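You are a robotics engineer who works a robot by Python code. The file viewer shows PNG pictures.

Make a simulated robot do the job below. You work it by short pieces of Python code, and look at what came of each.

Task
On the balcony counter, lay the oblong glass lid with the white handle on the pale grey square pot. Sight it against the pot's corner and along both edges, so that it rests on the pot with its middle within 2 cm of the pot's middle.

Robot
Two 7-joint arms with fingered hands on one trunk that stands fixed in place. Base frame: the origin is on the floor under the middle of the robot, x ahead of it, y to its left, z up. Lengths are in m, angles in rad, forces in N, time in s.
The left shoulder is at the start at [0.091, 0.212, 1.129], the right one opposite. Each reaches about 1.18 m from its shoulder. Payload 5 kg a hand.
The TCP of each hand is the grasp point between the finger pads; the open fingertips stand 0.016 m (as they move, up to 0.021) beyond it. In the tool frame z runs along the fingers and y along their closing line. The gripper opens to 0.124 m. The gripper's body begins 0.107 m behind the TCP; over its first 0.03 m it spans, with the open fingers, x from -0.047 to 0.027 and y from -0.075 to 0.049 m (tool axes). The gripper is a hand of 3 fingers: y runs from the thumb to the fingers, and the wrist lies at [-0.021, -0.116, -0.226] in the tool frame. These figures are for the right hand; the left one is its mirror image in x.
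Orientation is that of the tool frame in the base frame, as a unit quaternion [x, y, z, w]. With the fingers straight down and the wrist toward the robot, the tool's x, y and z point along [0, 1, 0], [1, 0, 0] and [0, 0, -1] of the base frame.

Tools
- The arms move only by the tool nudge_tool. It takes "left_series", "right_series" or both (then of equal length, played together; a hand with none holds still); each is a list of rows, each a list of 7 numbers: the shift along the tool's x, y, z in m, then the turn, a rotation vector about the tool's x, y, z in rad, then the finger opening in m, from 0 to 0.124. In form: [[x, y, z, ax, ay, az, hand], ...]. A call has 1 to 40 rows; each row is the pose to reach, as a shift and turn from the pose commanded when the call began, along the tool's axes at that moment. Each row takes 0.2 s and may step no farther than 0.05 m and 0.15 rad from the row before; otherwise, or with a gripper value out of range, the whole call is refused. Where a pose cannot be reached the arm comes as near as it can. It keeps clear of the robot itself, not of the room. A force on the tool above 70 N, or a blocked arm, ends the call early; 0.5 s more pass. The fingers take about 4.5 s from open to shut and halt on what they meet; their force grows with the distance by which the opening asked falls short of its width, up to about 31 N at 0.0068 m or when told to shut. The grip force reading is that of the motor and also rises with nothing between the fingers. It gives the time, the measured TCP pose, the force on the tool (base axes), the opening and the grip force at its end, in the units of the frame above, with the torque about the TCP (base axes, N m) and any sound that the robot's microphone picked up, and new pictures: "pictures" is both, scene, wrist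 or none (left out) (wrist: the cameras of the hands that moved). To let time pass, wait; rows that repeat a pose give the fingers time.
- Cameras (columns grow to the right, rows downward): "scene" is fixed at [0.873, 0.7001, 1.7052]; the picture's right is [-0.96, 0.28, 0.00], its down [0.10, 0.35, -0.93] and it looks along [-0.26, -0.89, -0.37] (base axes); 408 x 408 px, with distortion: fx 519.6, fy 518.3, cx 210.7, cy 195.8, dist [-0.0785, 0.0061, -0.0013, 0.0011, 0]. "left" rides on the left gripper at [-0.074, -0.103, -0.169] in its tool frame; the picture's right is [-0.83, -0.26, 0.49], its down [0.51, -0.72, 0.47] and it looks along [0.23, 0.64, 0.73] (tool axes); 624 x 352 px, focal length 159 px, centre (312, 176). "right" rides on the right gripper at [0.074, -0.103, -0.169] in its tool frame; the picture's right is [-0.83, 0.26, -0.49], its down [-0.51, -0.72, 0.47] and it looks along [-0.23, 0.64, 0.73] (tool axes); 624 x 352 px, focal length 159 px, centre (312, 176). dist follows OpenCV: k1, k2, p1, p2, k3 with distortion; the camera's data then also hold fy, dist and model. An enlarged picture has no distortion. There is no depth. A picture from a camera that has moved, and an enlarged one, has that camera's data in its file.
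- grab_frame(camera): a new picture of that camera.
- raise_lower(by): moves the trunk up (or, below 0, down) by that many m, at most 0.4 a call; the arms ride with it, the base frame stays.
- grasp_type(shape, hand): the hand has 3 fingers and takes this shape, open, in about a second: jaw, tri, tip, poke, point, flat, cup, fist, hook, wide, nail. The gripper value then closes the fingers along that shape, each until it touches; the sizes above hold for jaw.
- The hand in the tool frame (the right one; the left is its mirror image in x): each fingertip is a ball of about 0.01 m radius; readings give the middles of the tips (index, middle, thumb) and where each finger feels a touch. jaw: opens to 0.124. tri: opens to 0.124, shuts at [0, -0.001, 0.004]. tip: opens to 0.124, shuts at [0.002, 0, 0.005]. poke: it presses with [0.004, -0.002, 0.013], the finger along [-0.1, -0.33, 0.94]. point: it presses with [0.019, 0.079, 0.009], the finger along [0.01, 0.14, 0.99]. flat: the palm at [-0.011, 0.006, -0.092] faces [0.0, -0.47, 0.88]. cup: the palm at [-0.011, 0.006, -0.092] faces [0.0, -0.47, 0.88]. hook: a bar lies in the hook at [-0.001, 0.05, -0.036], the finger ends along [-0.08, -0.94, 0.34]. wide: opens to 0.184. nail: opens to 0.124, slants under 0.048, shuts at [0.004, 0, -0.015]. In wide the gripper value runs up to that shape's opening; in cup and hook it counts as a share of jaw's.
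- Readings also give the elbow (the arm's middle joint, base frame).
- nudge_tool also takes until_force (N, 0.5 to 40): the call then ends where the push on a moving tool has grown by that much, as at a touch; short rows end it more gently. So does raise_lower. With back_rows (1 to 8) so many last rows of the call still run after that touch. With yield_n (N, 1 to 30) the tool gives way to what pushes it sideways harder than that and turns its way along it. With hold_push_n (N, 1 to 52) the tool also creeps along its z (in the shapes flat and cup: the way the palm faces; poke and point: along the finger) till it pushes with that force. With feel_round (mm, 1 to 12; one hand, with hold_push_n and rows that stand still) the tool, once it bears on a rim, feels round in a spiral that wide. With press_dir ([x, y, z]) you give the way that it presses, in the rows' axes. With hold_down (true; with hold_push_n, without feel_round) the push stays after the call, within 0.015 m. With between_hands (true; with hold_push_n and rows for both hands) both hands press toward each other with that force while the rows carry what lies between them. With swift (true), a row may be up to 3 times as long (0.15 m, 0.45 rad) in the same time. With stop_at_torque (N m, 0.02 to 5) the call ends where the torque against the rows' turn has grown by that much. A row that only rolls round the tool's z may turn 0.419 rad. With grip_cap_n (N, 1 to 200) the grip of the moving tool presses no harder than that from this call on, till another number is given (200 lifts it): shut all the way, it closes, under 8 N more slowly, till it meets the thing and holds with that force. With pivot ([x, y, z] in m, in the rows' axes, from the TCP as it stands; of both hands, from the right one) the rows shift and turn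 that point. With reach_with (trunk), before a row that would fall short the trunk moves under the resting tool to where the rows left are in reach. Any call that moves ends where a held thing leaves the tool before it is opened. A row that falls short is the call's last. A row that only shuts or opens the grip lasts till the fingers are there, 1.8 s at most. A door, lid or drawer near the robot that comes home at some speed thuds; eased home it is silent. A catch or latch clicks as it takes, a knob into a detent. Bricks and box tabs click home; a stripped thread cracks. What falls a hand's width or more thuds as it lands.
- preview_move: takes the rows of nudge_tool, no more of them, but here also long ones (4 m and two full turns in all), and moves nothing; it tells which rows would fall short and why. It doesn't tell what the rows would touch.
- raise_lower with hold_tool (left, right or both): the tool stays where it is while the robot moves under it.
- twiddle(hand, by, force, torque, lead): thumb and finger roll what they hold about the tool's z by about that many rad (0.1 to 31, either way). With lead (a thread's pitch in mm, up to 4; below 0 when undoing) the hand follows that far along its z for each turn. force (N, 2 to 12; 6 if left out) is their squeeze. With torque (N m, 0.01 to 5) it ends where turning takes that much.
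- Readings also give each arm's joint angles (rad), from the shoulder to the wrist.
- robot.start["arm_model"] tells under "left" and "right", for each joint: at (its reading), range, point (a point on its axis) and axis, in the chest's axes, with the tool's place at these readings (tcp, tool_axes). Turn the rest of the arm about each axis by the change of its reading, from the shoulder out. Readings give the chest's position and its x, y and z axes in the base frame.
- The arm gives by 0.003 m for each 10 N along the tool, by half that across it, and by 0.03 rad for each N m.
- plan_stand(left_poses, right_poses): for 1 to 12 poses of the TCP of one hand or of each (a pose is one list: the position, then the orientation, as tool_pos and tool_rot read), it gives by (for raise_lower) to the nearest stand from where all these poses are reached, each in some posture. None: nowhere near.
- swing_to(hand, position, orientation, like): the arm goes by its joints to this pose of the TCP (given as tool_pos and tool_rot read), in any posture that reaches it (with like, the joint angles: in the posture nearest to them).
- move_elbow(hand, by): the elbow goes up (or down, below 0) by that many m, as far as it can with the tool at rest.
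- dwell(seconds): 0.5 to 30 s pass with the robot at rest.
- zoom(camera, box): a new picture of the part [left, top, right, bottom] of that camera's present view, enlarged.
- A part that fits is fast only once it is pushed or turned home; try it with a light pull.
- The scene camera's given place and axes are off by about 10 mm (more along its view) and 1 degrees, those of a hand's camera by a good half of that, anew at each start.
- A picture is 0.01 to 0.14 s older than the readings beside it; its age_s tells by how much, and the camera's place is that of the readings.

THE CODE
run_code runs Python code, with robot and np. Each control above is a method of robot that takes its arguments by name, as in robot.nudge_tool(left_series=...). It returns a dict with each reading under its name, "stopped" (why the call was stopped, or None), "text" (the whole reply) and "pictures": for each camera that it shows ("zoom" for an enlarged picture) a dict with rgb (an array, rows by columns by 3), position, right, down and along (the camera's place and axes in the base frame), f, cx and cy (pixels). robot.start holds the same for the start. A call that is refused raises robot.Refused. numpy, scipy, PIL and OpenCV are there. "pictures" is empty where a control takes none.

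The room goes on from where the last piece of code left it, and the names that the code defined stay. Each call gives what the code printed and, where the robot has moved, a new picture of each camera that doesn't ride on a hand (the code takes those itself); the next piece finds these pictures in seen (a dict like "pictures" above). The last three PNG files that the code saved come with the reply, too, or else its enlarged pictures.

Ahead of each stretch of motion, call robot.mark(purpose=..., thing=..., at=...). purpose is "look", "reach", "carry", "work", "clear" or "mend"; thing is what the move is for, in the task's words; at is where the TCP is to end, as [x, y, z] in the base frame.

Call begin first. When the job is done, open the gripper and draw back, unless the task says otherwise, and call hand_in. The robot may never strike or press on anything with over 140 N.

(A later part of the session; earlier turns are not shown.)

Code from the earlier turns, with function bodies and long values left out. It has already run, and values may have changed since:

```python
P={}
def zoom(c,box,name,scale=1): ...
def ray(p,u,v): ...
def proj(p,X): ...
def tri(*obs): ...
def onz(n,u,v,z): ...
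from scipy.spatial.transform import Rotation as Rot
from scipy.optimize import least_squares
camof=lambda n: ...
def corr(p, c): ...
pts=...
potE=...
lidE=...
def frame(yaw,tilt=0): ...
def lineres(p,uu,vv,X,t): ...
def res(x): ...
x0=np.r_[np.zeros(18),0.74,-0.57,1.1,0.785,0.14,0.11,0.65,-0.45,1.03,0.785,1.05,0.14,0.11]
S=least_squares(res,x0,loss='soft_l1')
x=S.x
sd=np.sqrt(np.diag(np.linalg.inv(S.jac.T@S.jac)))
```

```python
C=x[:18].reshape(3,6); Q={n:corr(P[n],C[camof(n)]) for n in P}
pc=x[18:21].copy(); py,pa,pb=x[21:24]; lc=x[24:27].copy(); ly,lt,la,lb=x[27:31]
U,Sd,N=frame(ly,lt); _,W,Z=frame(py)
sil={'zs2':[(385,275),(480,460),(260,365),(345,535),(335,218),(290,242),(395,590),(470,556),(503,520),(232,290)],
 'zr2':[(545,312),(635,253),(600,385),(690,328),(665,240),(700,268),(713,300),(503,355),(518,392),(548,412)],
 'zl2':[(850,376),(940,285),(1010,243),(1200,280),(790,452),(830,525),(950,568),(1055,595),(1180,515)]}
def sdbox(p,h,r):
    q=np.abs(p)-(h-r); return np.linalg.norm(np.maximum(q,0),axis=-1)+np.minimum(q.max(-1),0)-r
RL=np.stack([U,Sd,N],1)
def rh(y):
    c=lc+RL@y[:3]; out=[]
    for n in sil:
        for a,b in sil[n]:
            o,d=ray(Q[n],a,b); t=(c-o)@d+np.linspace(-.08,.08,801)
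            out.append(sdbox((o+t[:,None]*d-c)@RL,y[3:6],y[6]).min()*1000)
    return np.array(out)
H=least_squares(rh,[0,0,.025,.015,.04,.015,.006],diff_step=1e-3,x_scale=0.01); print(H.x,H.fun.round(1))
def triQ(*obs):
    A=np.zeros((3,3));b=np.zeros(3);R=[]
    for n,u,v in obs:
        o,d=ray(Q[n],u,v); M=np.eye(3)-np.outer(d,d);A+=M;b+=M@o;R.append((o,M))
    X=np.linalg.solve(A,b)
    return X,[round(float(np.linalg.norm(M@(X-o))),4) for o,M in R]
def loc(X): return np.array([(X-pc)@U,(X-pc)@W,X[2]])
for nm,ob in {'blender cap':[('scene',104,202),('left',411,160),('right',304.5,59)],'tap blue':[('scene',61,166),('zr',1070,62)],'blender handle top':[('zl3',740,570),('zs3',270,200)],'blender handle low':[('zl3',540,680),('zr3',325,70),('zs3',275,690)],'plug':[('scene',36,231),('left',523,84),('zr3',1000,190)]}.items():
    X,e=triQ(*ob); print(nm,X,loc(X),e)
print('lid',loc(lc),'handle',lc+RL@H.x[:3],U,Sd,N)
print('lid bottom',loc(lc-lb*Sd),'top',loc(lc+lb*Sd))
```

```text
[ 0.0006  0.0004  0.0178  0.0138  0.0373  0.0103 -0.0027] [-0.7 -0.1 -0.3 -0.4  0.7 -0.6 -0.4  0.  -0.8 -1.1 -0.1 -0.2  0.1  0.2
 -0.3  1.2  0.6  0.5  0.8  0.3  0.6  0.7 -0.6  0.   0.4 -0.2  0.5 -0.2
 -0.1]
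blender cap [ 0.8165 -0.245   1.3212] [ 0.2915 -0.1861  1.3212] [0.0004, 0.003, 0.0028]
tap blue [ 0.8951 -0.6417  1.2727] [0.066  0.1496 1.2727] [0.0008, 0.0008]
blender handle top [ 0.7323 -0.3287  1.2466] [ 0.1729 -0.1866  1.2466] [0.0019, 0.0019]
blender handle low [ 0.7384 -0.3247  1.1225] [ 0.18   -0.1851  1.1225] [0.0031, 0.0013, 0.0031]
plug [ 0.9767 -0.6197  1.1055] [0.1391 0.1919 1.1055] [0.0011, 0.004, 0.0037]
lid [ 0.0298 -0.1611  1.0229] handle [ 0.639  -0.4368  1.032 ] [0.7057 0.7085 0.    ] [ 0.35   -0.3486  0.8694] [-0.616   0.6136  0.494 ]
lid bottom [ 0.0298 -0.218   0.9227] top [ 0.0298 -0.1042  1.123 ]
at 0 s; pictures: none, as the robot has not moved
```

```python
H=least_squares(lambda y:rh(y/1000),[0,0,20,15,40,13,6],bounds=([-10,-10,0,8,20,8,2],[10,10,50,30,60,30,8]),jac='3-point',diff_step=None); print(H.x,H.fun.round(1))
X,e=triQ(('zr2',323,216),('zl2',70,379)); print('inner corner',(X-lc)@RL)
state=robot.start
def pose(r=None):
    r=r or state
    return np.array(r['right_tool_pos']),Rot.from_quat(r['right_tool_rot'])
def rows_for(wps,p0,R0):
    return [list(R0.inv().apply(p-p0))+list((R0.inv()*R).as_rotvec())+[g] for p,R,g in wps]
def toolR(tilt,yaw=py):
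    u,s,n=frame(yaw,tilt); return Rot.from_matrix(np.stack([-s,u,-n],1))
p0,R0=pose()
Rg=toolR(lt); pg=lc+N*0.028; pre=pg+N*0.07
Rp=toolR(0); pp=pc+Z*0.035
wps=[(pre,Rg,.07),(pg,Rg,.07),(pg+Z*.06-U*.03,Rg,.07),(pp+Z*.05-W*.08,toolR(.3),.07),(pp,Rp,.07),(pp+Z*.12,Rp,.07)]
r=robot.preview_move(right_series=rows_for(wps,p0,R0)); print(r)
print(robot.plan_stand(right_poses=[list(p)+list(R.as_quat()) for p,R,g in wps]))
```

```text
[ 0.6616  0.1401 17.7144 15.1105 38.8431 11.7063  5.2714] [-0.8  0.1 -0.3 -0.5  0.3 -1.3 -1.3 -0.7 -0.5 -0.9 -0.2 -0.4 -0.1  0.1
 -0.2  1.2  0.5  0.2  0.5  0.5  0.7  0.8 -0.   0.2  0.4  0.6  0.7  0.2
  0.1]
inner corner [ 0.1157 -0.0996  0.0042]
{'stopped': None, 'text': 'right hand would fall short: row 1, 2, 3, 4, 5, 6 (row 1: joint 4 at its end (1 is at the shoulder); short by 0.182 m and 0.576 rad; another posture of the arm reaches the last pose; with reach_with the robot looks for a place from which the rows are in reach)\nright fingertips at the last pose, as now bent (base frame): [[0.787, -0.527, 1.241], [0.806, -0.544, 1.24], [0.693, -0.635, 1.243]]', 'right hand would fall short': 'row 1, 2, 3, 4, 5, 6 (row 1: joint 4 at its end (1 is at the shoulder); short by 0.182 m and 0.576 rad; another posture of the arm reaches the last pose; with reach_with the robot looks for a place from which the rows are in reach)', 'right fingertips at the last pose, as now bent (base frame)': [[0.787, -0.527, 1.241], [0.806, -0.544, 1.24], [0.693, -0.635, 1.243]], 'pictures': {}}
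{'stopped': None, 'text': 'by: 0.2', 'by': 0.2, 'pictures': {}}
at 0 s; pictures: scene
```

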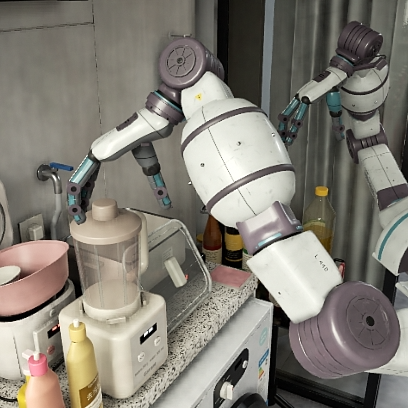

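```python
AM=robot.start['arm_model']
def chest(r): return np.array(r['chest position']),np.array(r['chest axes']).T
def fk(h,q,ch):
    m=AM[h]; R=np.eye(3); t=np.zeros(3); pts=[]
    for i in range(7):
        a=np.array(m['axis'][i]); a/=np.linalg.norm(a); p=np.array(m['point'][i])
        pts.append(R@p+t)
        Ri=Rot.from_rotvec(a*(q[i]-m['at'][i])).as_matrix()
        t=t+R@(p-Ri@p); R=R@Ri
    cp,cR=ch
    return cp+cR@(R@np.array(m['tcp'])+t), cR@R@np.array(m['tool_axes']).T, np.array(pts)@cR.T+cp
ch0=chest(robot.start)
for h in ['left','right']:
    print(fk(h,robot.start[h+'_joint angles'],ch0))
def ik(h,p,R,q0,ch,reg=0.01):
    lo,hi=np.array(AM[h]['range']).T
    def f(q):
        a,b,_=fk(h,q,ch); return np.r_[(a-p)*3,Rot.from_matrix(b@R.as_matrix().T).as_rotvec(),reg*(q-q0)]
    s=least_squares(f,np.clip(q0,lo+1e-3,hi-1e-3),bounds=(lo,hi),max_nfev=60)
    return s.x,np.linalg.norm(s.fun[:6])
flip=Rot.from_rotvec([0,0,np.pi])
for h in ['right','left']:
  for fl in [0,1]:
    for lean in [0,0.3,0.5]:
        G=Rot.from_rotvec([0,lean,0])*(flip if fl else Rot.identity())
        ps=[list(p)+list((R*G).as_quat()) for p,R,g in wps]
        print(h,fl,lean,(Rg*G).apply([0,0,1]),robot.plan_stand(**{h+'_poses':ps})['text'])
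```

```text
(array([ 0.8007, -0.1033,  1.3673]), array([[-0.0019,  1.    ,  0.0003],
       [ 1.    ,  0.0018,  0.0009],
       [ 0.0009,  0.0003, -1.    ]]), array([[ 0.0909,  0.1269,  1.1294],
       [ 0.0909,  0.2107,  1.1294],
       [ 0.2292,  0.2151,  1.1674],
       [ 0.5463,  0.1988,  1.2797],
       [ 0.6137,  0.1166,  1.3794],
       [ 0.6847, -0.0824,  1.5928],
       [ 0.7178, -0.0823,  1.5488]]))
(array([ 0.2937, -0.4162,  1.3675]), array([[-0.0009,  0.9999,  0.0007],
       [ 1.    ,  0.0008,  0.0002],
       [ 0.0002,  0.0007, -0.9999]]), array([[ 0.091 , -0.129 ,  1.1294],
       [ 0.0911, -0.2127,  1.1294],
       [ 0.0541, -0.348 ,  1.1598],
       [-0.0189, -0.6599,  1.264 ],
       [ 0.0432, -0.6074,  1.385 ],
       [ 0.1778, -0.4378,  1.593 ],
       [ 0.2109, -0.4377,  1.549 ]]))
right 0 0 [ 0.616  -0.6136 -0.494 ] by: 0.2
right 0 0.3 [ 0.4851 -0.4831 -0.7289] by: 0.1
right 0 0.5 [ 0.3728 -0.3713 -0.8504] by: None
right 1 0 [ 0.616  -0.6136 -0.494 ] by: 0.1
right 1 0.3 [ 0.4851 -0.4831 -0.7289] by: None
right 1 0.5 [ 0.3728 -0.3713 -0.8504] by: None
left 0 0 [ 0.616  -0.6136 -0.494 ] by: None
left 0 0.3 [ 0.4851 -0.4831 -0.7289] by: None
left 0 0.5 [ 0.3728 -0.3713 -0.8504] by: None
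left 1 0 [ 0.616  -0.6136 -0.494 ] by: None
left 1 0.3 [ 0.4851 -0.4831 -0.7289] by: None
left 1 0.5 [ 0.3728 -0.3713 -0.8504] by: None
at 0 s; pictures: scene
```

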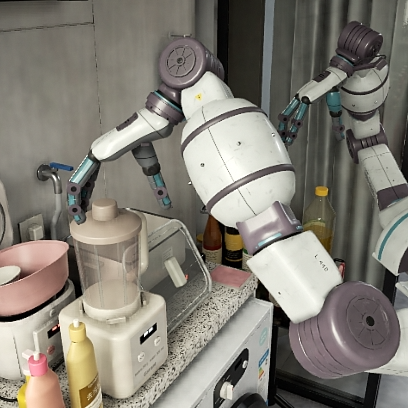

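```python
q0=np.array(robot.start['right_joint angles']); lo,hi=np.array(AM['right']['range']).T
rng=np.random.default_rng(0)
def chg(xc,zc,pitch): return np.array([xc,0,zc]),Rot.from_rotvec([0,pitch,0]).as_matrix()
for nm,ch in [('now',ch0),('up.2 same',chg(.074,1.34,.594)),('up.2 upright',chg(0.0,1.34,.15))]:
  for lean in [0,-0.25]:
    print(nm,lean); q=q0
    for p,R,g in wps:
        q,e=ik('right',p,R*Rot.from_rotvec([0,lean,0]),q,ch)
        print('  ',q.round(2),round(e,3),fk('right',q,ch)[2][3].round(2))
```

```text
now 0
   [ 0.8   1.81 -0.04  2.51 -2.38  0.98 -3.  ] 0.09 [ 0.1  -0.68  1.25]
   [ 0.86  1.8  -0.26  2.47 -2.6   0.89 -2.93] 0.0 [ 0.1  -0.68  1.23]
   [ 1.04  1.99 -0.35  2.47 -2.44  0.75 -2.93] 0.0 [ 0.04 -0.65  1.31]
   [ 0.65  2.4  -0.19  2.09 -1.57  0.28 -3.  ] 0.425 [ 0.11 -0.54  1.48]
   [-0.57  1.77  1.55  1.79 -1.57  1.26 -3.  ] 0.592 [ 0.21 -0.67  1.18]
   [-1.11  2.01  2.57  1.59 -1.57  1.78 -3.  ] 0.596 [ 0.31 -0.64  1.13]
now -0.25
   [ 0.59  1.75  0.07  2.51 -2.73  1.03 -3.  ] 0.188 [ 0.13 -0.68  1.22]
   [ 0.92  1.69 -0.36  2.51 -2.86  1.01 -3.  ] 0.056 [ 0.11 -0.69  1.18]
   [ 1.08  1.89 -0.47  2.51 -2.82  0.86 -2.89] 0.043 [ 0.06 -0.67  1.26]
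   [ 0.6   2.57 -0.38  1.89 -2.86 -0.39 -1.84] 0.099 [ 0.12 -0.48  1.52]
   [ 0.27  2.57 -0.33  1.49 -2.86 -0.79 -1.64] 0.003 [ 0.25 -0.48  1.49]
   [ 0.32  2.57 -0.3   1.3  -2.86 -1.01 -1.57] 0.097 [ 0.23 -0.48  1.5 ]
up.2 same 0
   [ 0.38  1.48 -0.04  2.51 -2.86  1.03 -3.  ] 0.115 [ 0.12 -0.69  1.28]
   [ 0.42  1.5  -0.12  2.38 -2.86  0.89 -3.  ] 0.131 [ 0.12 -0.69  1.29]
   [-0.84  1.46  1.2   2.45 -2.86  0.86 -3.  ] 0.054 [ 0.07 -0.69  1.31]
   [ 0.29  2.51 -0.37  1.86 -2.67 -0.4  -1.98] 0.0 [ 0.24 -0.51  1.68]
   [-0.08  2.48 -0.29  1.4  -2.67 -0.85 -1.78] 0.0 [ 0.35 -0.52  1.6 ]
   [ 0.05  2.56 -0.36  1.35 -2.69 -1.   -1.66] 0.0 [ 0.32 -0.48  1.65]
up.2 same -0.25
   [-0.71  1.62  1.07  2.51 -2.86  1.09 -3.  ] 0.311 [ 0.15 -0.69  1.33]
   [-0.62  1.62  0.94  2.39 -2.86  0.97 -3.  ] 0.335 [ 0.15 -0.69  1.33]
   [-1.15  1.5   1.55  2.47 -2.86  0.96 -3.  ] 0.265 [ 0.09 -0.69  1.33]
   [-1.15  1.54  1.73  2.21 -2.32  0.82 -3.  ] 0.296 [ 0.11 -0.69  1.33]
   [ 0.05  2.45 -0.3   1.6  -2.64 -0.53 -1.98] 0.0 [ 0.31 -0.53  1.62]
   [ 0.19  2.57 -0.37  1.55 -2.7  -0.69 -1.83] 0.0 [ 0.28 -0.48  1.68]
up.2 upright 0
   [ 0.91  1.42 -1.01  2.38 -2.86  1.02 -3.  ] 0.096 [ 0.1  -0.68  1.28]
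   [ 1.07  1.42 -1.2   2.22 -2.86  0.87 -3.  ] 0.113 [ 0.11 -0.68  1.28]
   [ 0.82  1.52 -0.9   2.3  -2.86  0.85 -3.  ] 0.042 [ 0.07 -0.69  1.31]
   [ 2.6   1.26 -2.57  1.93 -1.94  0.67 -3.  ] 0.331 [ 0.15 -0.66  1.44]
   [ 2.45  1.19 -2.57  1.74 -1.74  0.53 -3.  ] 0.531 [ 0.18 -0.65  1.45]
   [ 2.66  1.19 -2.57  1.76 -1.62  0.71 -3.  ] 0.586 [ 0.16 -0.65  1.48]
up.2 upright -0.25
   [ 1.69  1.41 -1.77  2.4  -2.86  1.09 -3.  ] 0.294 [ 0.13 -0.68  1.33]
   [ 1.73  1.4  -1.86  2.23 -2.86  0.93 -3.  ] 0.318 [ 0.14 -0.68  1.33]
   [ 2.3   1.48 -2.37  2.31 -2.86  0.92 -3.  ] 0.249 [ 0.09 -0.69  1.35]
   [ 2.59  1.3  -2.57  1.97 -2.18  0.66 -3.  ] 0.223 [ 0.14 -0.67  1.43]
   [ 2.43  1.2  -2.57  1.74 -1.96  0.48 -3.  ] 0.396 [ 0.18 -0.65  1.44]
   [ 2.64  1.19 -2.57  1.78 -1.85  0.65 -3.  ] 0.472 [ 0.16 -0.65  1.48]
at 0 s; pictures: none, as the robot has not moved
```

```python
from scipy.spatial.transform import Slerp
def dense(wps,n=4):
    out=[wps[0][:2]]
    for (a,A,_),(b,B,_) in zip(wps,wps[1:]):
        sl=Slerp([0,1],Rot.concatenate([A,B]))
        for t in np.linspace(0,1,n+1)[1:]: out.append((a+(b-a)*t,sl(t)))
    return out
for nm,ch in [('now',ch0),('up.1',chg(.04,1.24,.4)),('up.2 same',chg(.074,1.34,.594)),('up.2 upright',chg(0.0,1.34,.15))]:
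  for lean in [0,0.15,0.3]:
    print(nm,lean); q=np.array([0.8,1.5,0,2.3,0.6,-0.9,0.2])
    for i,(p,R) in enumerate(dense(wps)):
        q,e=ik('right',p,R*Rot.from_rotvec([0,lean,0]),q,ch)
        if i%4==0: print('  ',q.round(2),round(e,3),fk('right',q,ch)[2][3].round(2))
```

```text
now 0
   [ 0.81  1.73 -0.01  2.51  0.78 -1.04  0.06] 0.091 [ 0.11 -0.69  1.21]
   [ 0.91  1.76 -0.29  2.47  0.55 -0.92  0.16] 0.0 [ 0.1  -0.68  1.22]
   [ 1.07  1.96 -0.37  2.47  0.72 -0.77  0.17] 0.0 [ 0.04 -0.66  1.3 ]
   [ 0.53  1.99  0.26  1.71  2.16 -0.99 -0.69] 0.0 [ 0.14 -0.65  1.33]
   [ 0.09  2.07  0.44  1.28  2.53 -1.17 -0.94] 0.0 [ 0.24 -0.62  1.33]
   [ 0.12  2.19  0.5   1.1   2.59 -1.35 -0.92] 0.0 [ 0.25 -0.59  1.37]
now 0.15
   [ 0.91  1.77 -0.09  2.51  0.93 -1.    0.09] 0.021 [ 0.1  -0.68  1.23]
   [ 0.93  1.76 -0.24  2.42  0.81 -0.88  0.07] 0.0 [ 0.1  -0.68  1.22]
   [ 1.08  1.94 -0.32  2.4   1.01 -0.76  0.02] 0.0 [ 0.05 -0.66  1.29]
   [ 0.43  2.    0.34  1.61  2.29 -1.1  -0.72] 0.0 [ 0.16 -0.64  1.33]
   [-0.02  2.1   0.5   1.15  2.64 -1.31 -0.94] 0.0 [ 0.27 -0.62  1.32]
   [ 0.01  2.22  0.54  0.95  2.7  -1.5  -0.91] 0.0 [ 0.29 -0.58  1.37]
now 0.3
   [ 0.95  1.76 -0.08  2.46  1.13 -1.    0.03] 0.0 [ 0.09 -0.68  1.22]
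   [ 0.93  1.73 -0.18  2.35  1.06 -0.9  -0.05] 0.0 [ 0.1  -0.69  1.21]
   [ 1.09  1.89 -0.27  2.33  1.28 -0.81 -0.14] 0.0 [ 0.06 -0.67  1.27]
   [ 0.33  2.02  0.39  1.5   2.42 -1.19 -0.74] 0.0 [ 0.18 -0.64  1.33]
   [-0.13  2.15  0.54  1.01  2.76 -1.44 -0.94] 0.0 [ 0.3  -0.6   1.32]
   [-0.11  2.26  0.57  0.79  2.81 -1.64 -0.89] 0.0 [ 0.32 -0.57  1.35]
up.1 0
   [ 0.6   1.45 -0.25  2.51  0.4  -1.11  0.03] 0.031 [ 0.11 -0.69  1.18]
   [ 0.53  1.49 -0.27  2.39  0.32 -0.96  0.07] 0.0 [ 0.1  -0.69  1.19]
   [ 0.64  1.79 -0.37  2.43  0.38 -0.82  0.29] 0.0 [ 0.07 -0.68  1.33]
   [ 0.17  1.95  0.26  1.74  2.08 -0.83 -0.7 ] 0.0 [ 0.14 -0.65  1.4 ]
   [-0.32  2.05  0.52  1.27  2.53 -1.04 -1.01] 0.0 [ 0.24 -0.63  1.39]
   [-0.22  2.13  0.54  1.15  2.56 -1.22 -0.96] 0.0 [ 0.24 -0.61  1.43]
up.1 0.15
   [ 0.63  1.51 -0.22  2.5   0.61 -1.08  0.05] 0.0 [ 0.1  -0.69  1.2 ]
   [ 0.58  1.5  -0.25  2.35  0.56 -0.93  0.01] 0.0 [ 0.1  -0.69  1.2 ]
   [ 0.68  1.79 -0.34  2.38  0.67 -0.77  0.16] 0.0 [ 0.06 -0.68  1.33]
   [ 0.05  1.95  0.38  1.63  2.22 -0.95 -0.74] 0.0 [ 0.16 -0.65  1.4 ]
   [-0.43  2.09  0.58  1.13  2.65 -1.19 -1.02] 0.0 [ 0.27 -0.62  1.38]
   [-0.33  2.17  0.6   1.01  2.67 -1.36 -0.96] 0.0 [ 0.27 -0.6   1.43]
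up.1 0.3
   [ 0.67  1.51 -0.19  2.44  0.83 -1.06  0.  ] 0.0 [ 0.1  -0.69  1.21]
   [ 0.63  1.49 -0.23  2.3   0.81 -0.94 -0.09] 0.0 [ 0.1  -0.69  1.19]
   [ 0.71  1.76 -0.3   2.31  0.96 -0.77 -0.01] 0.0 [ 0.07 -0.68  1.32]
   [-0.06  1.97  0.45  1.52  2.37 -1.05 -0.78] 0.0 [ 0.18 -0.65  1.4 ]
   [-0.54  2.14  0.63  0.98  2.77 -1.35 -1.02] 0.0 [ 0.3  -0.6   1.37]
   [-0.45  2.22  0.64  0.84  2.78 -1.52 -0.95] 0.0 [ 0.31 -0.58  1.41]
up.2 same 0
   [ 0.4   1.46 -0.17  2.51  0.04 -1.02  0.23] 0.05 [ 0.11 -0.69  1.27]
   [ 0.37  1.46 -0.19  2.39 -0.01 -0.91  0.26] 0.0 [ 0.11 -0.69  1.26]
   [ 0.56  1.86 -0.43  2.46 -0.07 -0.85  0.67] 0.0 [ 0.13 -0.68  1.45]
   [ 0.28  2.52 -0.38  1.86  0.52  0.4   1.13] 0.0 [ 0.24 -0.5   1.68]
   [-0.08  2.5  -0.31  1.4   0.52  0.86  1.34] 0.0 [ 0.35 -0.51  1.6 ]
   [ 0.05  2.57 -0.36  1.35  0.46  1.    1.48] 0.0 [ 0.32 -0.48  1.65]
up.2 same 0.15
   [ 0.56  1.61 -0.3   2.51  0.23 -0.95  0.35] 0.019 [ 0.13 -0.69  1.34]
   [ 0.54  1.56 -0.32  2.37  0.2  -0.83  0.31] 0.0 [ 0.12 -0.69  1.31]
   [ 0.7   1.85 -0.48  2.43  0.19 -0.72  0.56] 0.0 [ 0.11 -0.68  1.45]
   [ 0.2   2.57 -0.4   1.77  0.54  0.6   1.22] 0.0 [ 0.27 -0.48  1.68]
   [-0.18  2.51 -0.31  1.27  0.54  1.06  1.43] 0.0 [ 0.38 -0.5   1.58]
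   [-0.04  2.57 -0.36  1.22  0.5   1.19  1.56] 0.0 [ 0.35 -0.48  1.63]
up.2 same 0.3
   [ 0.65  1.67 -0.34  2.49  0.44 -0.86  0.36] 0.0 [ 0.12 -0.69  1.37]
   [ 0.62  1.6  -0.34  2.33  0.45 -0.75  0.24] 0.0 [ 0.12 -0.69  1.33]
   [ 0.76  1.86 -0.47  2.38  0.49 -0.61  0.41] 0.0 [ 0.1  -0.67  1.45]
   [ 0.14  2.57 -0.39  1.66  0.51  0.78  1.35] 0.0 [ 0.29 -0.48  1.67]
   [-0.27  2.49 -0.27  1.13  0.53  1.23  1.55] 0.0 [ 0.4  -0.51  1.54]
   [-0.13  2.54 -0.33  1.09  0.51  1.37  1.66] 0.0 [ 0.37 -0.49  1.6 ]
up.2 upright 0
   [ 0.35  1.3  -0.47  2.4   0.12 -1.05  0.05] 0.0 [ 0.08 -0.67  1.2 ]
   [ 0.35  1.29 -0.48  2.24  0.11 -0.9   0.03] 0.0 [ 0.08 -0.67  1.2 ]
   [ 0.33  1.48 -0.42  2.31  0.21 -0.87  0.13] 0.0 [ 0.06 -0.69  1.28]
   [ 0.9   1.2  -0.39  1.69  1.43 -1.29 -0.61] 0.0 [ 0.17 -0.65  1.23]
   [ 1.12  1.   -0.46  1.17  1.51 -1.51 -0.82] 0.0 [ 0.26 -0.6   1.21]
   [ 1.34  0.97 -0.49  1.12  1.48 -1.67 -0.76] 0.0 [ 0.29 -0.6   1.26]
up.2 upright 0.15
   [ 0.41  1.33 -0.45  2.37  0.35 -1.02  0.03] 0.0 [ 0.08 -0.67  1.22]
   [ 0.4   1.31 -0.47  2.22  0.35 -0.88 -0.02] 0.0 [ 0.09 -0.67  1.21]
   [ 0.39  1.5  -0.42  2.28  0.47 -0.83  0.05] 0.0 [ 0.06 -0.69  1.3 ]
   [ 0.97  1.16 -0.41  1.59  1.51 -1.4  -0.61] 0.0 [ 0.19 -0.64  1.22]
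   [ 1.2   0.94 -0.49  1.02  1.55 -1.62 -0.82] 0.0 [ 0.29 -0.59  1.22]
   [ 1.41  0.92 -0.52  0.96  1.52 -1.76 -0.76] 0.0 [ 0.32 -0.58  1.27]
up.2 upright 0.3
   [ 0.46  1.35 -0.44  2.33  0.58 -1.   -0.  ] 0.0 [ 0.09 -0.68  1.23]
   [ 0.46  1.32 -0.47  2.17  0.6  -0.87 -0.1 ] 0.0 [ 0.09 -0.67  1.22]
   [ 0.46  1.49 -0.42  2.23  0.73 -0.83 -0.06] 0.0 [ 0.07 -0.69  1.3 ]
   [ 1.03  1.11 -0.43  1.47  1.59 -1.5  -0.6 ] 0.0 [ 0.22 -0.63  1.22]
   [ 1.29  0.89 -0.53  0.83  1.58 -1.72 -0.83] 0.0 [ 0.32 -0.57  1.23]
   [ 1.49  0.87 -0.55  0.78  1.54 -1.85 -0.76] 0.0 [ 0.34 -0.56  1.29]
at 0 s; pictures: none, as the robot has not moved
```

```python
zoom('scene',[190,130,408,348],'zs5',2)
zoom('right',[230,225,450,352],'zr6',2)
zoom('right',[350,0,624,170],'zr7',2)
```

```text
zs5 (408, 408, 3) {'position': array([0.873 , 0.7001, 1.7052]), 'right': array([-0.9594,  0.2819,  0.    ]), 'down': array([ 0.1033,  0.3516, -0.9305]), 'along': array([-0.2623, -0.8927, -0.3664]), 'f': 954.0, 'cx': 38.7, 'cy': 122.2, 'age_s': 0.103, 'scale': 2}
zr6 (352, 624, 3) {'position': array([ 0.1904, -0.3409,  1.5362]), 'right': array([ 0.2619, -0.8306,  0.4915]), 'down': array([-0.7216, -0.5067, -0.4717]), 'along': array([ 0.6408, -0.2311, -0.7321]), 'f': 441.6, 'cx': 234.4, 'cy': -135.8, 'age_s': 0.109, 'scale': 2}
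zr7 (352, 624, 3) {'position': array([ 0.1904, -0.3409,  1.5362]), 'right': array([ 0.2619, -0.8306,  0.4915]), 'down': array([-0.7216, -0.5067, -0.4717]), 'along': array([ 0.6408, -0.2311, -0.7321]), 'f': 329.9, 'cx': -22.0, 'cy': 364.4, 'age_s': 0.109, 'scale': 2}
at 0 s; pictures: zs5.png, zr6.png, zr7.png
```

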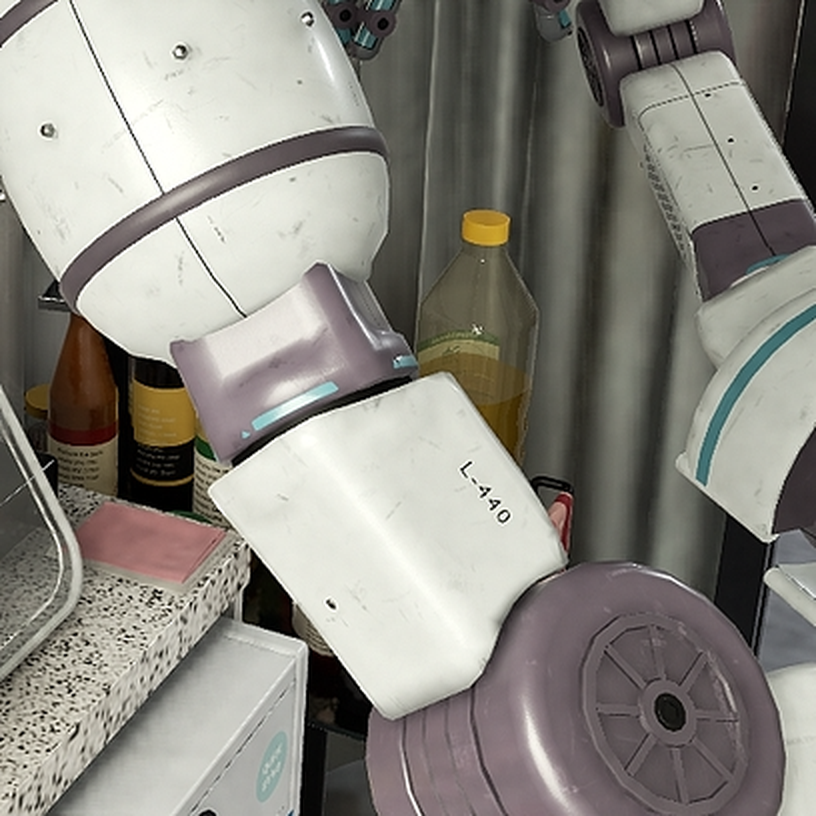

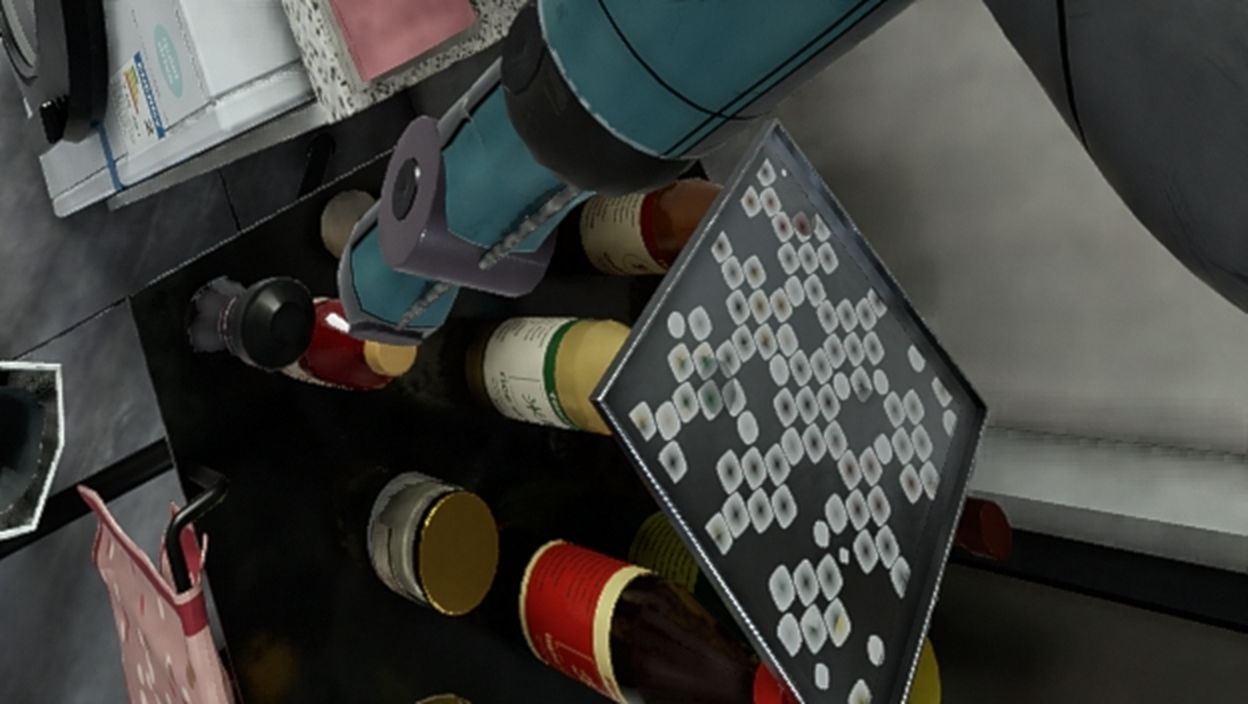

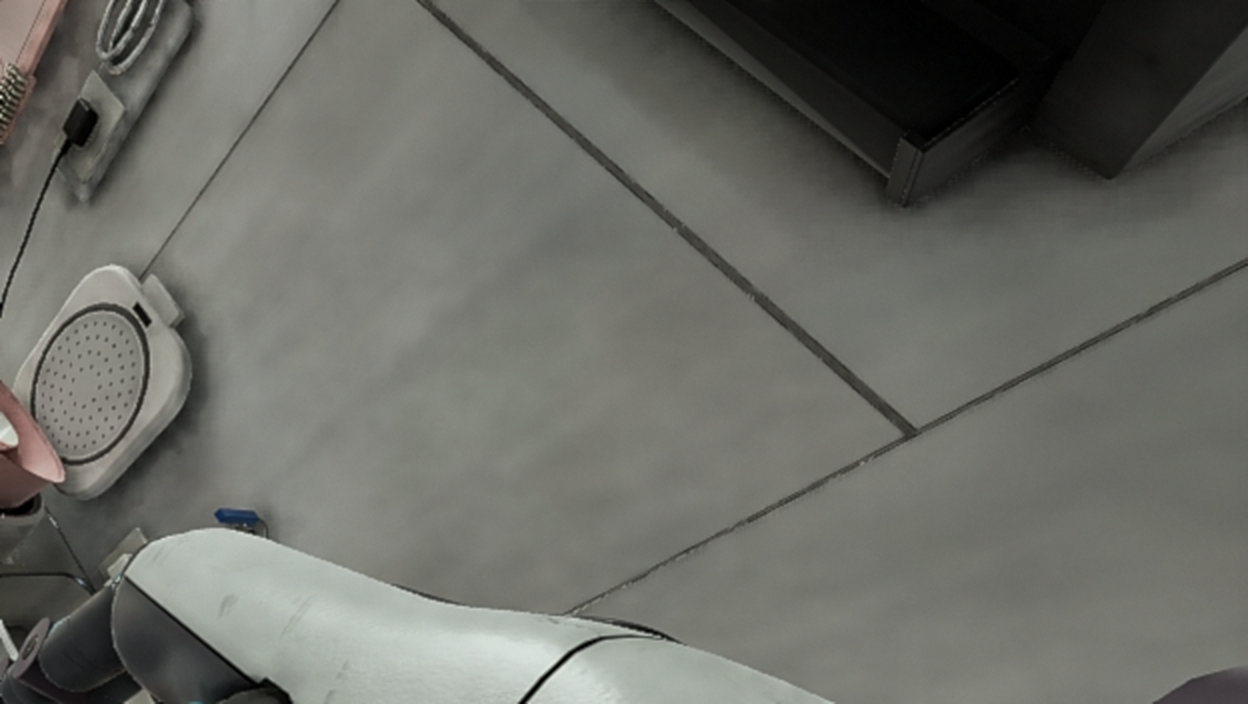

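```python
Q={n:corr(P[n],C[camof(n)]) for n in P}
def onzQ(n,u,v,z):
    o,d=ray(Q[n],u,v); return o+d*(z-o[2])/d[2]
def onw(n,u,v,w):
    o,d=ray(Q[n],u,v); return o+d*(w-(o-pc)@W)/(d@W)
X,e=triQ(('zs',462,103),('zr6',777,120)); print('tray',X,loc(X),e)
for uv in [(592,400),(987,410),(850,770)]: 
    Y=onzQ('zr6',*uv,X[2]); print(Y,loc(Y))
print('oil',triQ(('zs5',486,215),('zr6',905,685)))
for z in [1.0,1.05,1.1,1.15]: print(z,onzQ('zs5',486,212,z),proj(Q['zr6'],onzQ('zs5',486,212,z)))
print('hood',loc(onw('zr7',905,205,.21)),loc(onw('zr7',1110,178,.21)),loc(onw('scene',3,14,.21)))
```

```text
tray [ 0.4664 -0.8399  1.0165] [-0.377  -0.0142  1.0165] [0.0008, 0.0008]
[ 0.2544 -0.7096  1.0165] [-0.4343 -0.2564  1.0165]
[ 0.3407 -1.0492  1.0165] [-0.614   0.0444  1.0165]
[ 0.1415 -0.9092  1.0165] [-0.6553 -0.1955  1.0165]
oil (array([ 0.1534, -0.6941,  1.1687]), [0.0613, 0.0613])
1.0 [-0.0508 -0.9719  1.    ] [[ 932.9967 1440.2547]]
1.05 [ 0.015  -0.8533  1.05  ] [[ 820.6867 1223.7761]]
1.1 [ 0.0808 -0.7346  1.1   ] [[694.2747 980.1156]]
1.15 [ 0.1465 -0.616   1.15  ] [[550.9267 703.8107]]
hood [-0.0548  0.21    1.6836] [-0.1078  0.21    1.7296] [0.143  0.21   1.6564]
at 0 s; pictures: none, as the robot has not moved
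```

```python
robot.mark(purpose='reach',thing='oblong glass lid with the white handle',at=[float(v) for v in pg])
state=robot.raise_lower(by=0.2,hold_tool='both'); print(state['text'])
```

```text
clock: 1.7
left_tool_pos: [0.8009, -0.1036, 1.3652]
left_tool_rot: [0.707, 0.708, -0.001, 0.0]
left_ft_force: [-0.2, 0.6, 0.3]
left_wrist_torque: [0.02, 0.02, -0.02]
left_gripper_width: 0.1235
left_grasp_force: 0.0
left_shape: jaw
left_fingertips: [[-0.0092, 0.0706, 0.0031], [0.0153, 0.071, 0.0049], [-0.0001, -0.0719, 0.0024]]
left_joint angles: [2.258, 0.073, -0.862, 1.286, 0.857, -1.979, 0.878]
left_elbow: [0.551, 0.223, 1.297]
right_tool_pos: [0.2925, -0.4153, 1.3666]
right_tool_rot: [0.707, 0.708, 0.001, -0.001]
right_ft_force: [0.6, -0.4, -0.7]
right_wrist_torque: [0.04, 0.03, 0.04]
right_gripper_width: 0.1236
right_grasp_force: 0.1
right_shape: jaw
right_fingertips: [[0.0092, 0.0712, 0.0047], [-0.0156, 0.072, 0.0046], [0.0003, -0.0718, 0.0019]]
right_joint angles: [1.662, 1.662, 0.143, 2.243, -1.079, 1.995, -2.377]
right_elbow: [0.0539, -0.6856, 1.2455]
right hand out of reach, approached as far as the arm can: row 1
trunk travel left (down, up): [-0.391, 0.173]
chest position: [0.0631, 0.0006, 1.2062]
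chest axes: [[0.8639, 0.0, -0.5036], [-0.0001, 1.0, 0.0], [0.5036, 0.0001, 0.8639]]
at 2 s; pictures: scene
```

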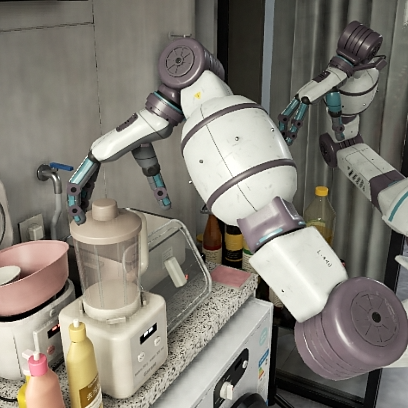

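```python
ch=chest(state); q0=np.array(state['right_joint angles'])
for lean in [0,0.1,0.2]:
    G=Rot.from_rotvec([0,lean,0]); zt=(Rg*G).apply([0,0,1])
    w2=[(pg-zt*.06+Z*.0,Rg,.07)]+wps[1:]
    print(lean,robot.plan_stand(right_poses=[list(p)+list((R*G).as_quat()) for p,R,g in w2])['text'],[robot.plan_stand(right_poses=[list(p)+list((R*G).as_quat())])['by'] for p,R,g in w2])
    q=np.array([0.8,1.7,-.2,2.3,0.6,-0.9,0.2])
    for i,(p,R) in enumerate(dense(w2)):
        q,e=ik('right',p,R*G,q,ch)
        if i%4==0: print('  ',q.round(2),round(e,3),fk('right',q,ch)[2][3].round(2))
```

```text
0 by: 0.1 [0.1, 0.0, 0.0, 0.0, 0.0, 0.1]
   [ 0.7   1.63 -0.18  2.51  0.5  -1.02  0.13] 0.067 [ 0.11 -0.69  1.22]
   [ 0.7   1.68 -0.31  2.45  0.35 -0.92  0.23] 0.0 [ 0.11 -0.69  1.24]
   [ 0.86  1.92 -0.42  2.47  0.45 -0.77  0.34] 0.0 [ 0.06 -0.67  1.35]
   [ 0.36  2.57 -0.33  1.76  0.18  0.59  1.55] 0.0 [ 0.18 -0.48  1.58]
   [ 0.01  2.47 -0.22  1.31  0.24  0.99  1.63] 0.0 [ 0.29 -0.52  1.5 ]
   [ 0.08  2.54 -0.24  1.17  0.24  1.18  1.74] 0.0 [ 0.28 -0.49  1.53]
0.1 by: 0.1 [0.1, 0.0, 0.0, 0.0, 0.0, 0.1]
   [ 0.74  1.71 -0.2   2.51  0.62 -0.97  0.18] 0.02 [ 0.1  -0.69  1.26]
   [ 0.72  1.69 -0.29  2.42  0.52 -0.88  0.18] 0.0 [ 0.11 -0.69  1.25]
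   [ 0.88  1.92 -0.39  2.43  0.64 -0.73  0.25] 0.0 [ 0.06 -0.67  1.35]
   [ 0.35  1.96  0.26  1.69  2.2  -0.96 -0.72] 0.0 [ 0.15 -0.65  1.38]
   [-0.13  2.07  0.48  1.22  2.61 -1.17 -0.99] 0.0 [ 0.26 -0.62  1.37]
   [-0.06  2.16  0.51  1.08  2.65 -1.35 -0.95] 0.0 [ 0.26 -0.6   1.41]
0.2 by: 0.0 [0.0, 0.0, 0.0, 0.0, 0.0, 0.0]
   [ 0.76  1.75 -0.18  2.48  0.77 -0.92  0.17] 0.0 [ 0.1  -0.68  1.28]
   [ 0.72  1.7  -0.25  2.39  0.69 -0.84  0.13] 0.0 [ 0.1  -0.69  1.26]
   [ 0.88  1.93 -0.36  2.39  0.84 -0.69  0.15] 0.0 [ 0.06 -0.66  1.35]
   [ 0.27  1.97  0.33  1.62  2.29 -1.03 -0.74] 0.0 [ 0.16 -0.65  1.38]
   [-0.21  2.1   0.52  1.13  2.69 -1.27 -0.99] 0.0 [ 0.28 -0.62  1.36]
   [-0.14  2.19  0.54  0.98  2.72 -1.44 -0.94] 0.0 [ 0.28 -0.59  1.41]
at 2 s; pictures: scene
```

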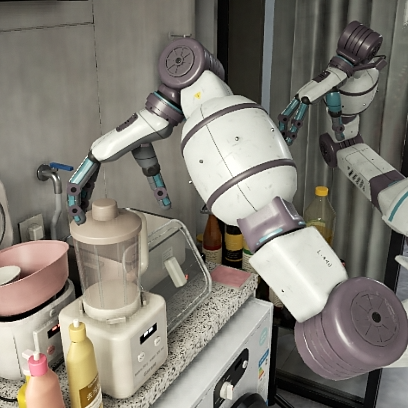

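```python
def lean(a): return Rot.from_rotvec([0,a,0])
pre=pg+N*0.06+Sd*0.03; Rpre=Rg*lean(0.25)
qpre,e=ik('right',pre,Rpre,np.array([0.8,1.75,-.2,2.4,0.8,-0.9,0.15]),ch); print(pre,qpre,e)
for t in np.linspace(0,1,11):
    a,b,pts_=fk('right',q0+(qpre-q0)*t,ch); print(round(t,1),a.round(2),loc(a).round(2),'elbow',pts_[3].round(2),'wrist',pts_[5].round(2),'z',b[:,2].round(2))
```

```text
[ 0.6057 -0.4045  1.0924] [ 0.7681  1.7737 -0.1402  2.4384  0.91   -0.8939  0.1064] 5.5029804244909586e-05
0.0 [ 0.29 -0.41  1.37] [-0.2  -0.44  1.37] elbow [ 0.05 -0.69  1.25] wrist [ 0.18 -0.44  1.59] z [-0.  0. -1.]
0.1 [ 0.32 -0.32  1.36] [-0.12 -0.49  1.36] elbow [ 0.05 -0.69  1.25] wrist [ 0.22 -0.43  1.57] z [-0.09  0.36 -0.93]
0.2 [ 0.32 -0.24  1.38] [-0.05 -0.54  1.38] elbow [ 0.05 -0.69  1.26] wrist [ 0.26 -0.42  1.55] z [-0.23  0.7  -0.68]
0.3 [ 0.34 -0.19  1.43] [-0.01 -0.57  1.43] elbow [ 0.06 -0.69  1.26] wrist [ 0.29 -0.42  1.52] z [-0.3   0.91 -0.27]
0.4 [ 0.37 -0.16  1.48] [ 0.04 -0.56  1.48] elbow [ 0.06 -0.68  1.27] wrist [ 0.33 -0.41  1.49] z [-0.22  0.96  0.2 ]
0.5 [ 0.44 -0.17  1.51] [ 0.08 -0.51  1.51] elbow [ 0.06 -0.68  1.27] wrist [ 0.35 -0.41  1.46] z [0.06 0.81 0.58]
0.6 [ 0.52 -0.21  1.5 ] [ 0.11 -0.42  1.5 ] elbow [ 0.07 -0.68  1.28] wrist [ 0.38 -0.4   1.42] z [0.45 0.53 0.72]
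0.7 [ 0.6  -0.26  1.45] [ 0.13 -0.33  1.45] elbow [ 0.07 -0.68  1.28] wrist [ 0.39 -0.4   1.38] z [0.8  0.18 0.57]
0.8 [ 0.65 -0.31  1.35] [ 0.13 -0.25  1.35] elbow [ 0.08 -0.68  1.29] wrist [ 0.41 -0.39  1.34] z [ 0.97 -0.15  0.17]
0.9 [ 0.65 -0.37  1.22] [ 0.09 -0.22  1.22] elbow [ 0.09 -0.68  1.29] wrist [ 0.42 -0.39  1.3 ] z [ 0.87 -0.39 -0.31]
1.0 [ 0.61 -0.4   1.09] [ 0.03 -0.22  1.09] elbow [ 0.09 -0.68  1.29] wrist [ 0.42 -0.38  1.26] z [ 0.51 -0.51 -0.69]
at 2 s; pictures: none, as the robot has not moved
```

```python
import time
handpts=np.array([[0,0,.015],[0,.075,0],[0,-.07,0],[0,.06,-.07],[.074,-.103,-.169],[-.021,-.116,-.226]])
def segd(X,a,b):
    t=np.clip((X-a)@(b-a)/((b-a)@(b-a)),0,1); return np.linalg.norm(X-a-t[:,None]*(b-a),axis=1)
lp=fk('left',state['left_joint angles'],ch)[2]
obs=[(np.array([.735,-.327,1.12]),np.array([.735,-.327,1.25]),.015),(np.array([.8165,-.245,.95]),np.array([.8165,-.245,1.27]),.085),
     (lp[3],lp[5],.08),(lp[5],np.array([.8,-.15,1.37]),.06),(lc+lb*Sd-la*U,lc+lb*Sd+la*U,.005)]
def clear(q):
    a,b,pt=fk('right',q,ch); X=a+handpts@b.T
    return a,b,pt,np.array([segd(X,s,e).min()-r for s,e,r in obs])
n=12
def full(y): return np.vstack([q0,y.reshape(-1,7),qpre])
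def cost(y):
    q=full(y); F=[clear(k) for k in q]; T=np.array([f[0] for f in F]); E=np.array([f[2][3] for f in F]); Rr=np.array([f[1] for f in F])
    c=np.array([f[3] for f in F])[1:-1]
    return np.r_[(np.diff(q,axis=0)*.6).ravel(),(np.diff(q,2,axis=0)*1.5).ravel(),(np.diff(T,axis=0)*8).ravel(),(np.diff(Rr,axis=0)*.8).ravel(),
       (np.minimum(c-np.array([.09,.10,.12,.12,.07]),0)*40).ravel(),np.minimum(E[:,2]-1.24,0)*20]
y0=np.linspace(q0,qpre,n+1)[1:-1].ravel()
t0=time.time(); O=least_squares(cost,y0,bounds=(np.tile(lo+.05,n-1),np.tile(hi-.05,n-1)),max_nfev=25); print(time.time()-t0)
qp=full(O.x)
for q in qp:
    a,b,pt,c=clear(q); print(q.round(2),a.round(2),'el',pt[3].round(2),'z',b[:,2].round(2),c.round(2))
```

```text
3.5846221446990967
[ 1.66  1.66  0.14  2.24 -1.08  2.   -2.38] [ 0.29 -0.41  1.37] el [ 0.05 -0.69  1.25] z [-0.  0. -1.] [0.38 0.4  0.41 0.43 0.37]
[ 1.59  1.85 -0.05  2.2  -1.    1.83 -2.14] [ 0.33 -0.41  1.35] el [-0.01 -0.67  1.29] z [-0.14  0.26 -0.96] [0.35 0.38 0.42 0.43 0.32]
[ 1.52  2.01 -0.23  2.16 -0.89  1.64 -1.92] [ 0.36 -0.41  1.32] el [-0.06 -0.65  1.33] z [-0.14  0.53 -0.83] [0.33 0.36 0.39 0.41 0.28]
[ 1.44  2.14 -0.39  2.15 -0.76  1.45 -1.7 ] [ 0.39 -0.4   1.3 ] el [-0.1  -0.62  1.37] z [-0.03  0.76 -0.65] [0.31 0.35 0.39 0.41 0.25]
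[ 1.36  2.25 -0.52  2.17 -0.6   1.26 -1.49] [ 0.42 -0.4   1.27] el [-0.11 -0.6   1.41] z [ 0.17  0.88 -0.45] [0.3  0.34 0.4  0.39 0.23]
[ 1.28  2.32 -0.63  2.21 -0.42  1.05 -1.29] [ 0.45 -0.4   1.25] el [-0.11 -0.57  1.44] z [ 0.42  0.87 -0.26] [0.27 0.3  0.39 0.36 0.22]
[ 1.2   2.37 -0.7   2.27 -0.23  0.84 -1.09] [ 0.48 -0.4   1.23] el [-0.1  -0.56  1.47] z [ 0.67  0.73 -0.12] [0.24 0.27 0.39 0.35 0.21]
[ 1.12  2.39 -0.73  2.34 -0.03  0.62 -0.89] [ 0.51 -0.4   1.2 ] el [-0.08 -0.56  1.49] z [ 0.87  0.5  -0.05] [0.21 0.25 0.42 0.34 0.2 ]
[ 1.05  2.36 -0.71  2.4   0.18  0.38 -0.69] [ 0.54 -0.4   1.18] el [-0.06 -0.56  1.49] z [ 0.98  0.21 -0.07] [0.18 0.22 0.45 0.34 0.16]
[ 0.98  2.29 -0.64  2.45  0.39  0.11 -0.49] [ 0.57 -0.41  1.15] el [-0.02 -0.58  1.48] z [ 0.98 -0.08 -0.16] [0.16 0.19 0.45 0.34 0.12]
[ 0.91  2.17 -0.51  2.46  0.59 -0.19 -0.29] [ 0.59 -0.41  1.13] el [ 0.01 -0.62  1.45] z [ 0.89 -0.32 -0.32] [0.12 0.15 0.43 0.32 0.09]
[ 0.84  2.   -0.35  2.46  0.77 -0.53 -0.09] [ 0.6  -0.41  1.1 ] el [ 0.05 -0.65  1.39] z [ 0.72 -0.48 -0.5 ] [0.09 0.12 0.42 0.31 0.09]
[ 0.77  1.77 -0.14  2.44  0.91 -0.89  0.11] [ 0.61 -0.4   1.09] el [ 0.09 -0.68  1.29] z [ 0.51 -0.51 -0.69] [0.07 0.11 0.41 0.28 0.11]
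at 2 s; pictures: none, as the robot has not moved
```

```python
from scipy.interpolate import CubicSpline
def resample(qp,g0,g1,dr=0.135,dp=0.03):
    cs=CubicSpline(np.linspace(0,1,len(qp)),qp); ts=np.linspace(0,1,400); F=[fk('right',cs(t),ch) for t in ts]
    T=np.array([f[0] for f in F]); Rr=Rot.from_matrix(np.array([f[1] for f in F]))
    ds=np.maximum(np.linalg.norm(np.diff(T,axis=0),axis=1)/dp,(Rr[1:]*Rr[:-1].inv()).magnitude()/dr); s=np.r_[0,np.cumsum(ds)]
    m=int(np.ceil(s[-1])); st=np.r_[.5,np.ones(m-1),.5]; ss=np.cumsum(st)/st.sum()*s[-1]; out=[]
    for k in ss:
        a,b,_=fk('right',cs(np.interp(k,s,ts)),ch); out.append((a,Rot.from_matrix(b),g0+(g1-g0)*k/s[-1]))
    return out
p0,R0=pose()
G=lean(0.12)
rest=[(pg,Rg*G,.07),(pg+Z*.06-U*.03,Rg*G,.07),(pp+Z*.05-W*.08,toolR(.3)*G,.07),(pp,Rp*G,.07),(pp+Z*.07-W*.03,Rp*lean(-.1),.07)]
paths={}
for we in [0,8,20]:
    def cost2(y):
        q=full(y); E=np.array([fk('right',k,ch)[2][3] for k in q]); return np.r_[cost(y),(np.diff(E,axis=0)*we).ravel()]
    O2=least_squares(cost2,O.x,bounds=(np.tile(lo+.05,n-1),np.tile(hi-.05,n-1)),max_nfev=25); qp=full(O2.x)
    path=resample(qp,.124,.07); paths[we]=path
    print(we,len(path),np.array([clear(q)[3] for q in qp]).min(0),max(clear(q)[2][3][2] for q in qp))
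    try: print(robot.preview_move(right_series=rows_for(path+rest,p0,R0))['text'])
    except robot.Refused as e: print(e)
```

```text
0 40 [0.0698 0.1053 0.3866 0.2846 0.0921] 1.4908139190723078
the rows must be a list of 1 to 40 entries
8 40 [0.0698 0.0997 0.3649 0.2846 0.0847] 1.323180592475559
the rows must be a list of 1 to 40 entries
20 40 [0.0698 0.0968 0.3505 0.2654 0.07  ] 1.2954023052651031
the rows must be a list of 1 to 40 entries
at 2 s; pictures: none, as the robot has not moved
```

```python
def interp(wps,p0,R0,g0,dr=0.13,dp=0.035):
    out=[]; a,A,ga=p0,R0,g0
    for b,B,gb in wps:
        m=int(np.ceil(max(np.linalg.norm(b-a)/dp,(B*A.inv()).magnitude()/dr,1e-6))); sl=Slerp([0,1],Rot.concatenate([A,B]))
        for t in np.linspace(0,1,m+1)[1:]: out.append((a+(b-a)*t,sl(t),ga+(gb-ga)*t))
        a,A,ga=b,B,gb
    return out
for ln in [0.1,0.2,0.3]:
    G=lean(ln)
    w=[(pre,Rg*lean(max(ln,.25)),.07),(pg,Rg*G,.07),(pg+Z*.06-U*.03,Rg*G,.07),(pp+Z*.05-W*.08,toolR(.3)*G,.07),(pp,Rp*G,.07),(pp+Z*.05,Rp*G,.07)]
    rows=rows_for(interp(w,p0,R0,.124,.145,.045),p0,R0); print(ln,[len(interp(w[:k+1],p0,R0,.124,.145,.045)) for k in range(6)])
    print(robot.preview_move(right_series=rows)['text'])
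for we in paths:
    print(we,robot.preview_move(right_series=rows_for(paths[we][1:12:2]+paths[we][12:]+rest,p0,R0))['text'])
```

```text
0.1 [10, 12, 14, 20, 23, 25]
right hand would fall short: row 17, 18, 19, 20 (row 17: joint 2 at its end (1 is at the shoulder); short by 0.012 m and 0.07 rad; another posture of the arm reaches the last pose; with reach_with the robot looks for a place from which the rows are in reach)
right fingertips at the last pose, as now bent (base frame): [[0.787, -0.527, 1.173], [0.805, -0.544, 1.169], [0.692, -0.635, 1.174]]
0.2 [10, 12, 14, 20, 23, 25]
right hand would fall short: row 16, 18, 19, 20 (row 16: joint 2 at its end (1 is at the shoulder); short by 0.003 m and 0.017 rad; another posture of the arm reaches the last pose; with reach_with the robot looks for a place from which the rows are in reach)
right fingertips at the last pose, as now bent (base frame): [[0.787, -0.527, 1.173], [0.805, -0.543, 1.168], [0.692, -0.634, 1.174]]
0.3 [10, 12, 14, 20, 23, 25]
right hand would fall short: row 16, 17, 18, 19 (row 16: joint 2 at its end (1 is at the shoulder); short by 0.016 m and 0.087 rad; another posture of the arm reaches the last pose; with reach_with the robot looks for a place from which the rows are in reach)
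right fingertips at the last pose, as now bent (base frame): [[0.787, -0.527, 1.174], [0.804, -0.543, 1.166], [0.692, -0.634, 1.174]]
0 right hand would fall short: row 19, 20, 21, 22, 23, 24, 25, 26, 27, 37 (row 19: joint 7 at its end (1 is at the shoulder); short by 0.005 m and 2.234 rad; another posture of the arm reaches the last pose; with reach_with the robot looks for a place from which the rows are in reach)
right fingertips at the last pose, as now bent (base frame): [[0.766, -0.506, 1.191], [0.785, -0.523, 1.192], [0.672, -0.614, 1.194]]
8 right hand would fall short: row 19, 20, 21, 22, 23, 24, 25, 26, 27, 28, 37 (row 19: joint 4, 7 at its end (1 is at the shoulder); short by 0.003 m and 1.955 rad; another posture of the arm reaches the last pose; with reach_with the robot looks for a place from which the rows are in reach)
right fingertips at the last pose, as now bent (base frame): [[0.766, -0.506, 1.191], [0.785, -0.523, 1.192], [0.672, -0.614, 1.194]]
20 right hand would fall short: row 18, 19, 20, 21, 22, 23, 24, 25, 26, 27, 28, 29, 30, 31, 32, 33, 34, 35, 36, 37, 38, 39 (row 18: joint 4 at its end (1 is at the shoulder); short by 0.004 m and 2.339 rad; another posture of the arm reaches the last pose; with reach_with the robot looks for a place from which the rows are in reach)
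right fingertips at the last pose, as now bent (base frame): [[0.766, -0.506, 1.191], [0.785, -0.523, 1.192], [0.672, -0.614, 1.194]]
at 2 s; pictures: scene
```

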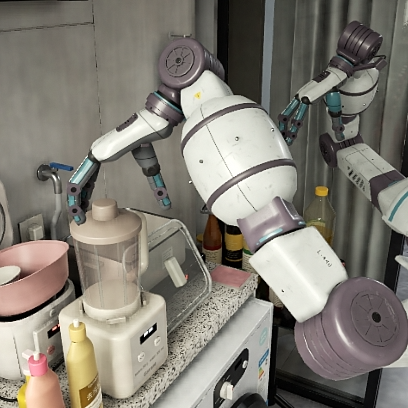

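```python
from scipy.optimize import minimize
def bestq(p,R,qi,ch):
    def eq(y):
        a,b,_=fk('right',y[:7],ch); return np.r_[(a-p)*3,Rot.from_matrix(b@R.as_matrix().T).as_rotvec()]
    s=minimize(lambda y:-y[7],np.r_[qi,0],method='SLSQP',constraints=[{'type':'eq','fun':eq},{'type':'ineq','fun':lambda y:np.r_[y[:7]-lo-y[7],hi-y[:7]-y[7]]}])
    return s.x[:7],s.x[7]
for nm,c_ in [('now',ch),('+.1',chg(.04,1.30,.42))]:
  for ln in [0,.1,.2,.3]:
    a,m=bestq(pg,Rg*lean(ln),np.array([.8,1.9,-.4,2.4,-2.6,.8,-2.8]),c_); b,m2=bestq(pp,Rp*lean(ln),np.array([0,2.5,-.3,1.3,-2.8,-1,-1.6]),c_)
    print(nm,ln,a.round(2),round(m,3),b.round(2),round(m2,3))
```

```text
now 0 [ 0.72  1.67 -0.32  2.45 -2.79  0.92 -2.92] 0.062 [-0.    2.51 -0.28  1.31 -2.81 -1.01 -1.57] 0.052
now 0.1 [ 0.65  1.73 -0.23  2.42 -2.65  0.86 -2.91] 0.092 [-0.06  2.5  -0.26  1.22 -2.8  -1.13 -1.51] 0.063
now 0.2 [ 0.59  1.82 -0.18  2.39 -2.51  0.76 -2.87] 0.127 [-0.13  2.49 -0.23  1.13 -2.79 -1.25 -1.45] 0.075
now 0.3 [ 0.54  1.93 -0.16  2.34 -2.39  0.64 -2.83] 0.169 [-0.2   2.48 -0.2   1.04 -2.77 -1.36 -1.39] 0.09
+.1 0 [ 0.4   1.37 -0.22  2.36 -2.96  0.94 -3.1 ] -0.098 [-0.27  2.47 -0.21  1.3  -2.77 -0.91 -1.65] 0.096
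+.1 0.1 [ 0.74  1.49 -0.57  2.34 -2.85  0.88 -2.99] 0.016 [-0.33  2.47 -0.19  1.2  -2.76 -1.03 -1.58] 0.101
+.1 0.2 [ 2.63  1.51 -2.47  2.32 -2.73  0.81 -2.91] 0.097 [-0.39  2.46 -0.16  1.11 -2.75 -1.16 -1.52] 0.108
+.1 0.3 [ 0.    1.77  0.12  2.28 -2.64  0.69 -2.78] 0.224 [-0.47  2.45 -0.13  1.   -2.75 -1.28 -1.45] 0.117
at 2 s; pictures: none, as the robot has not moved
```

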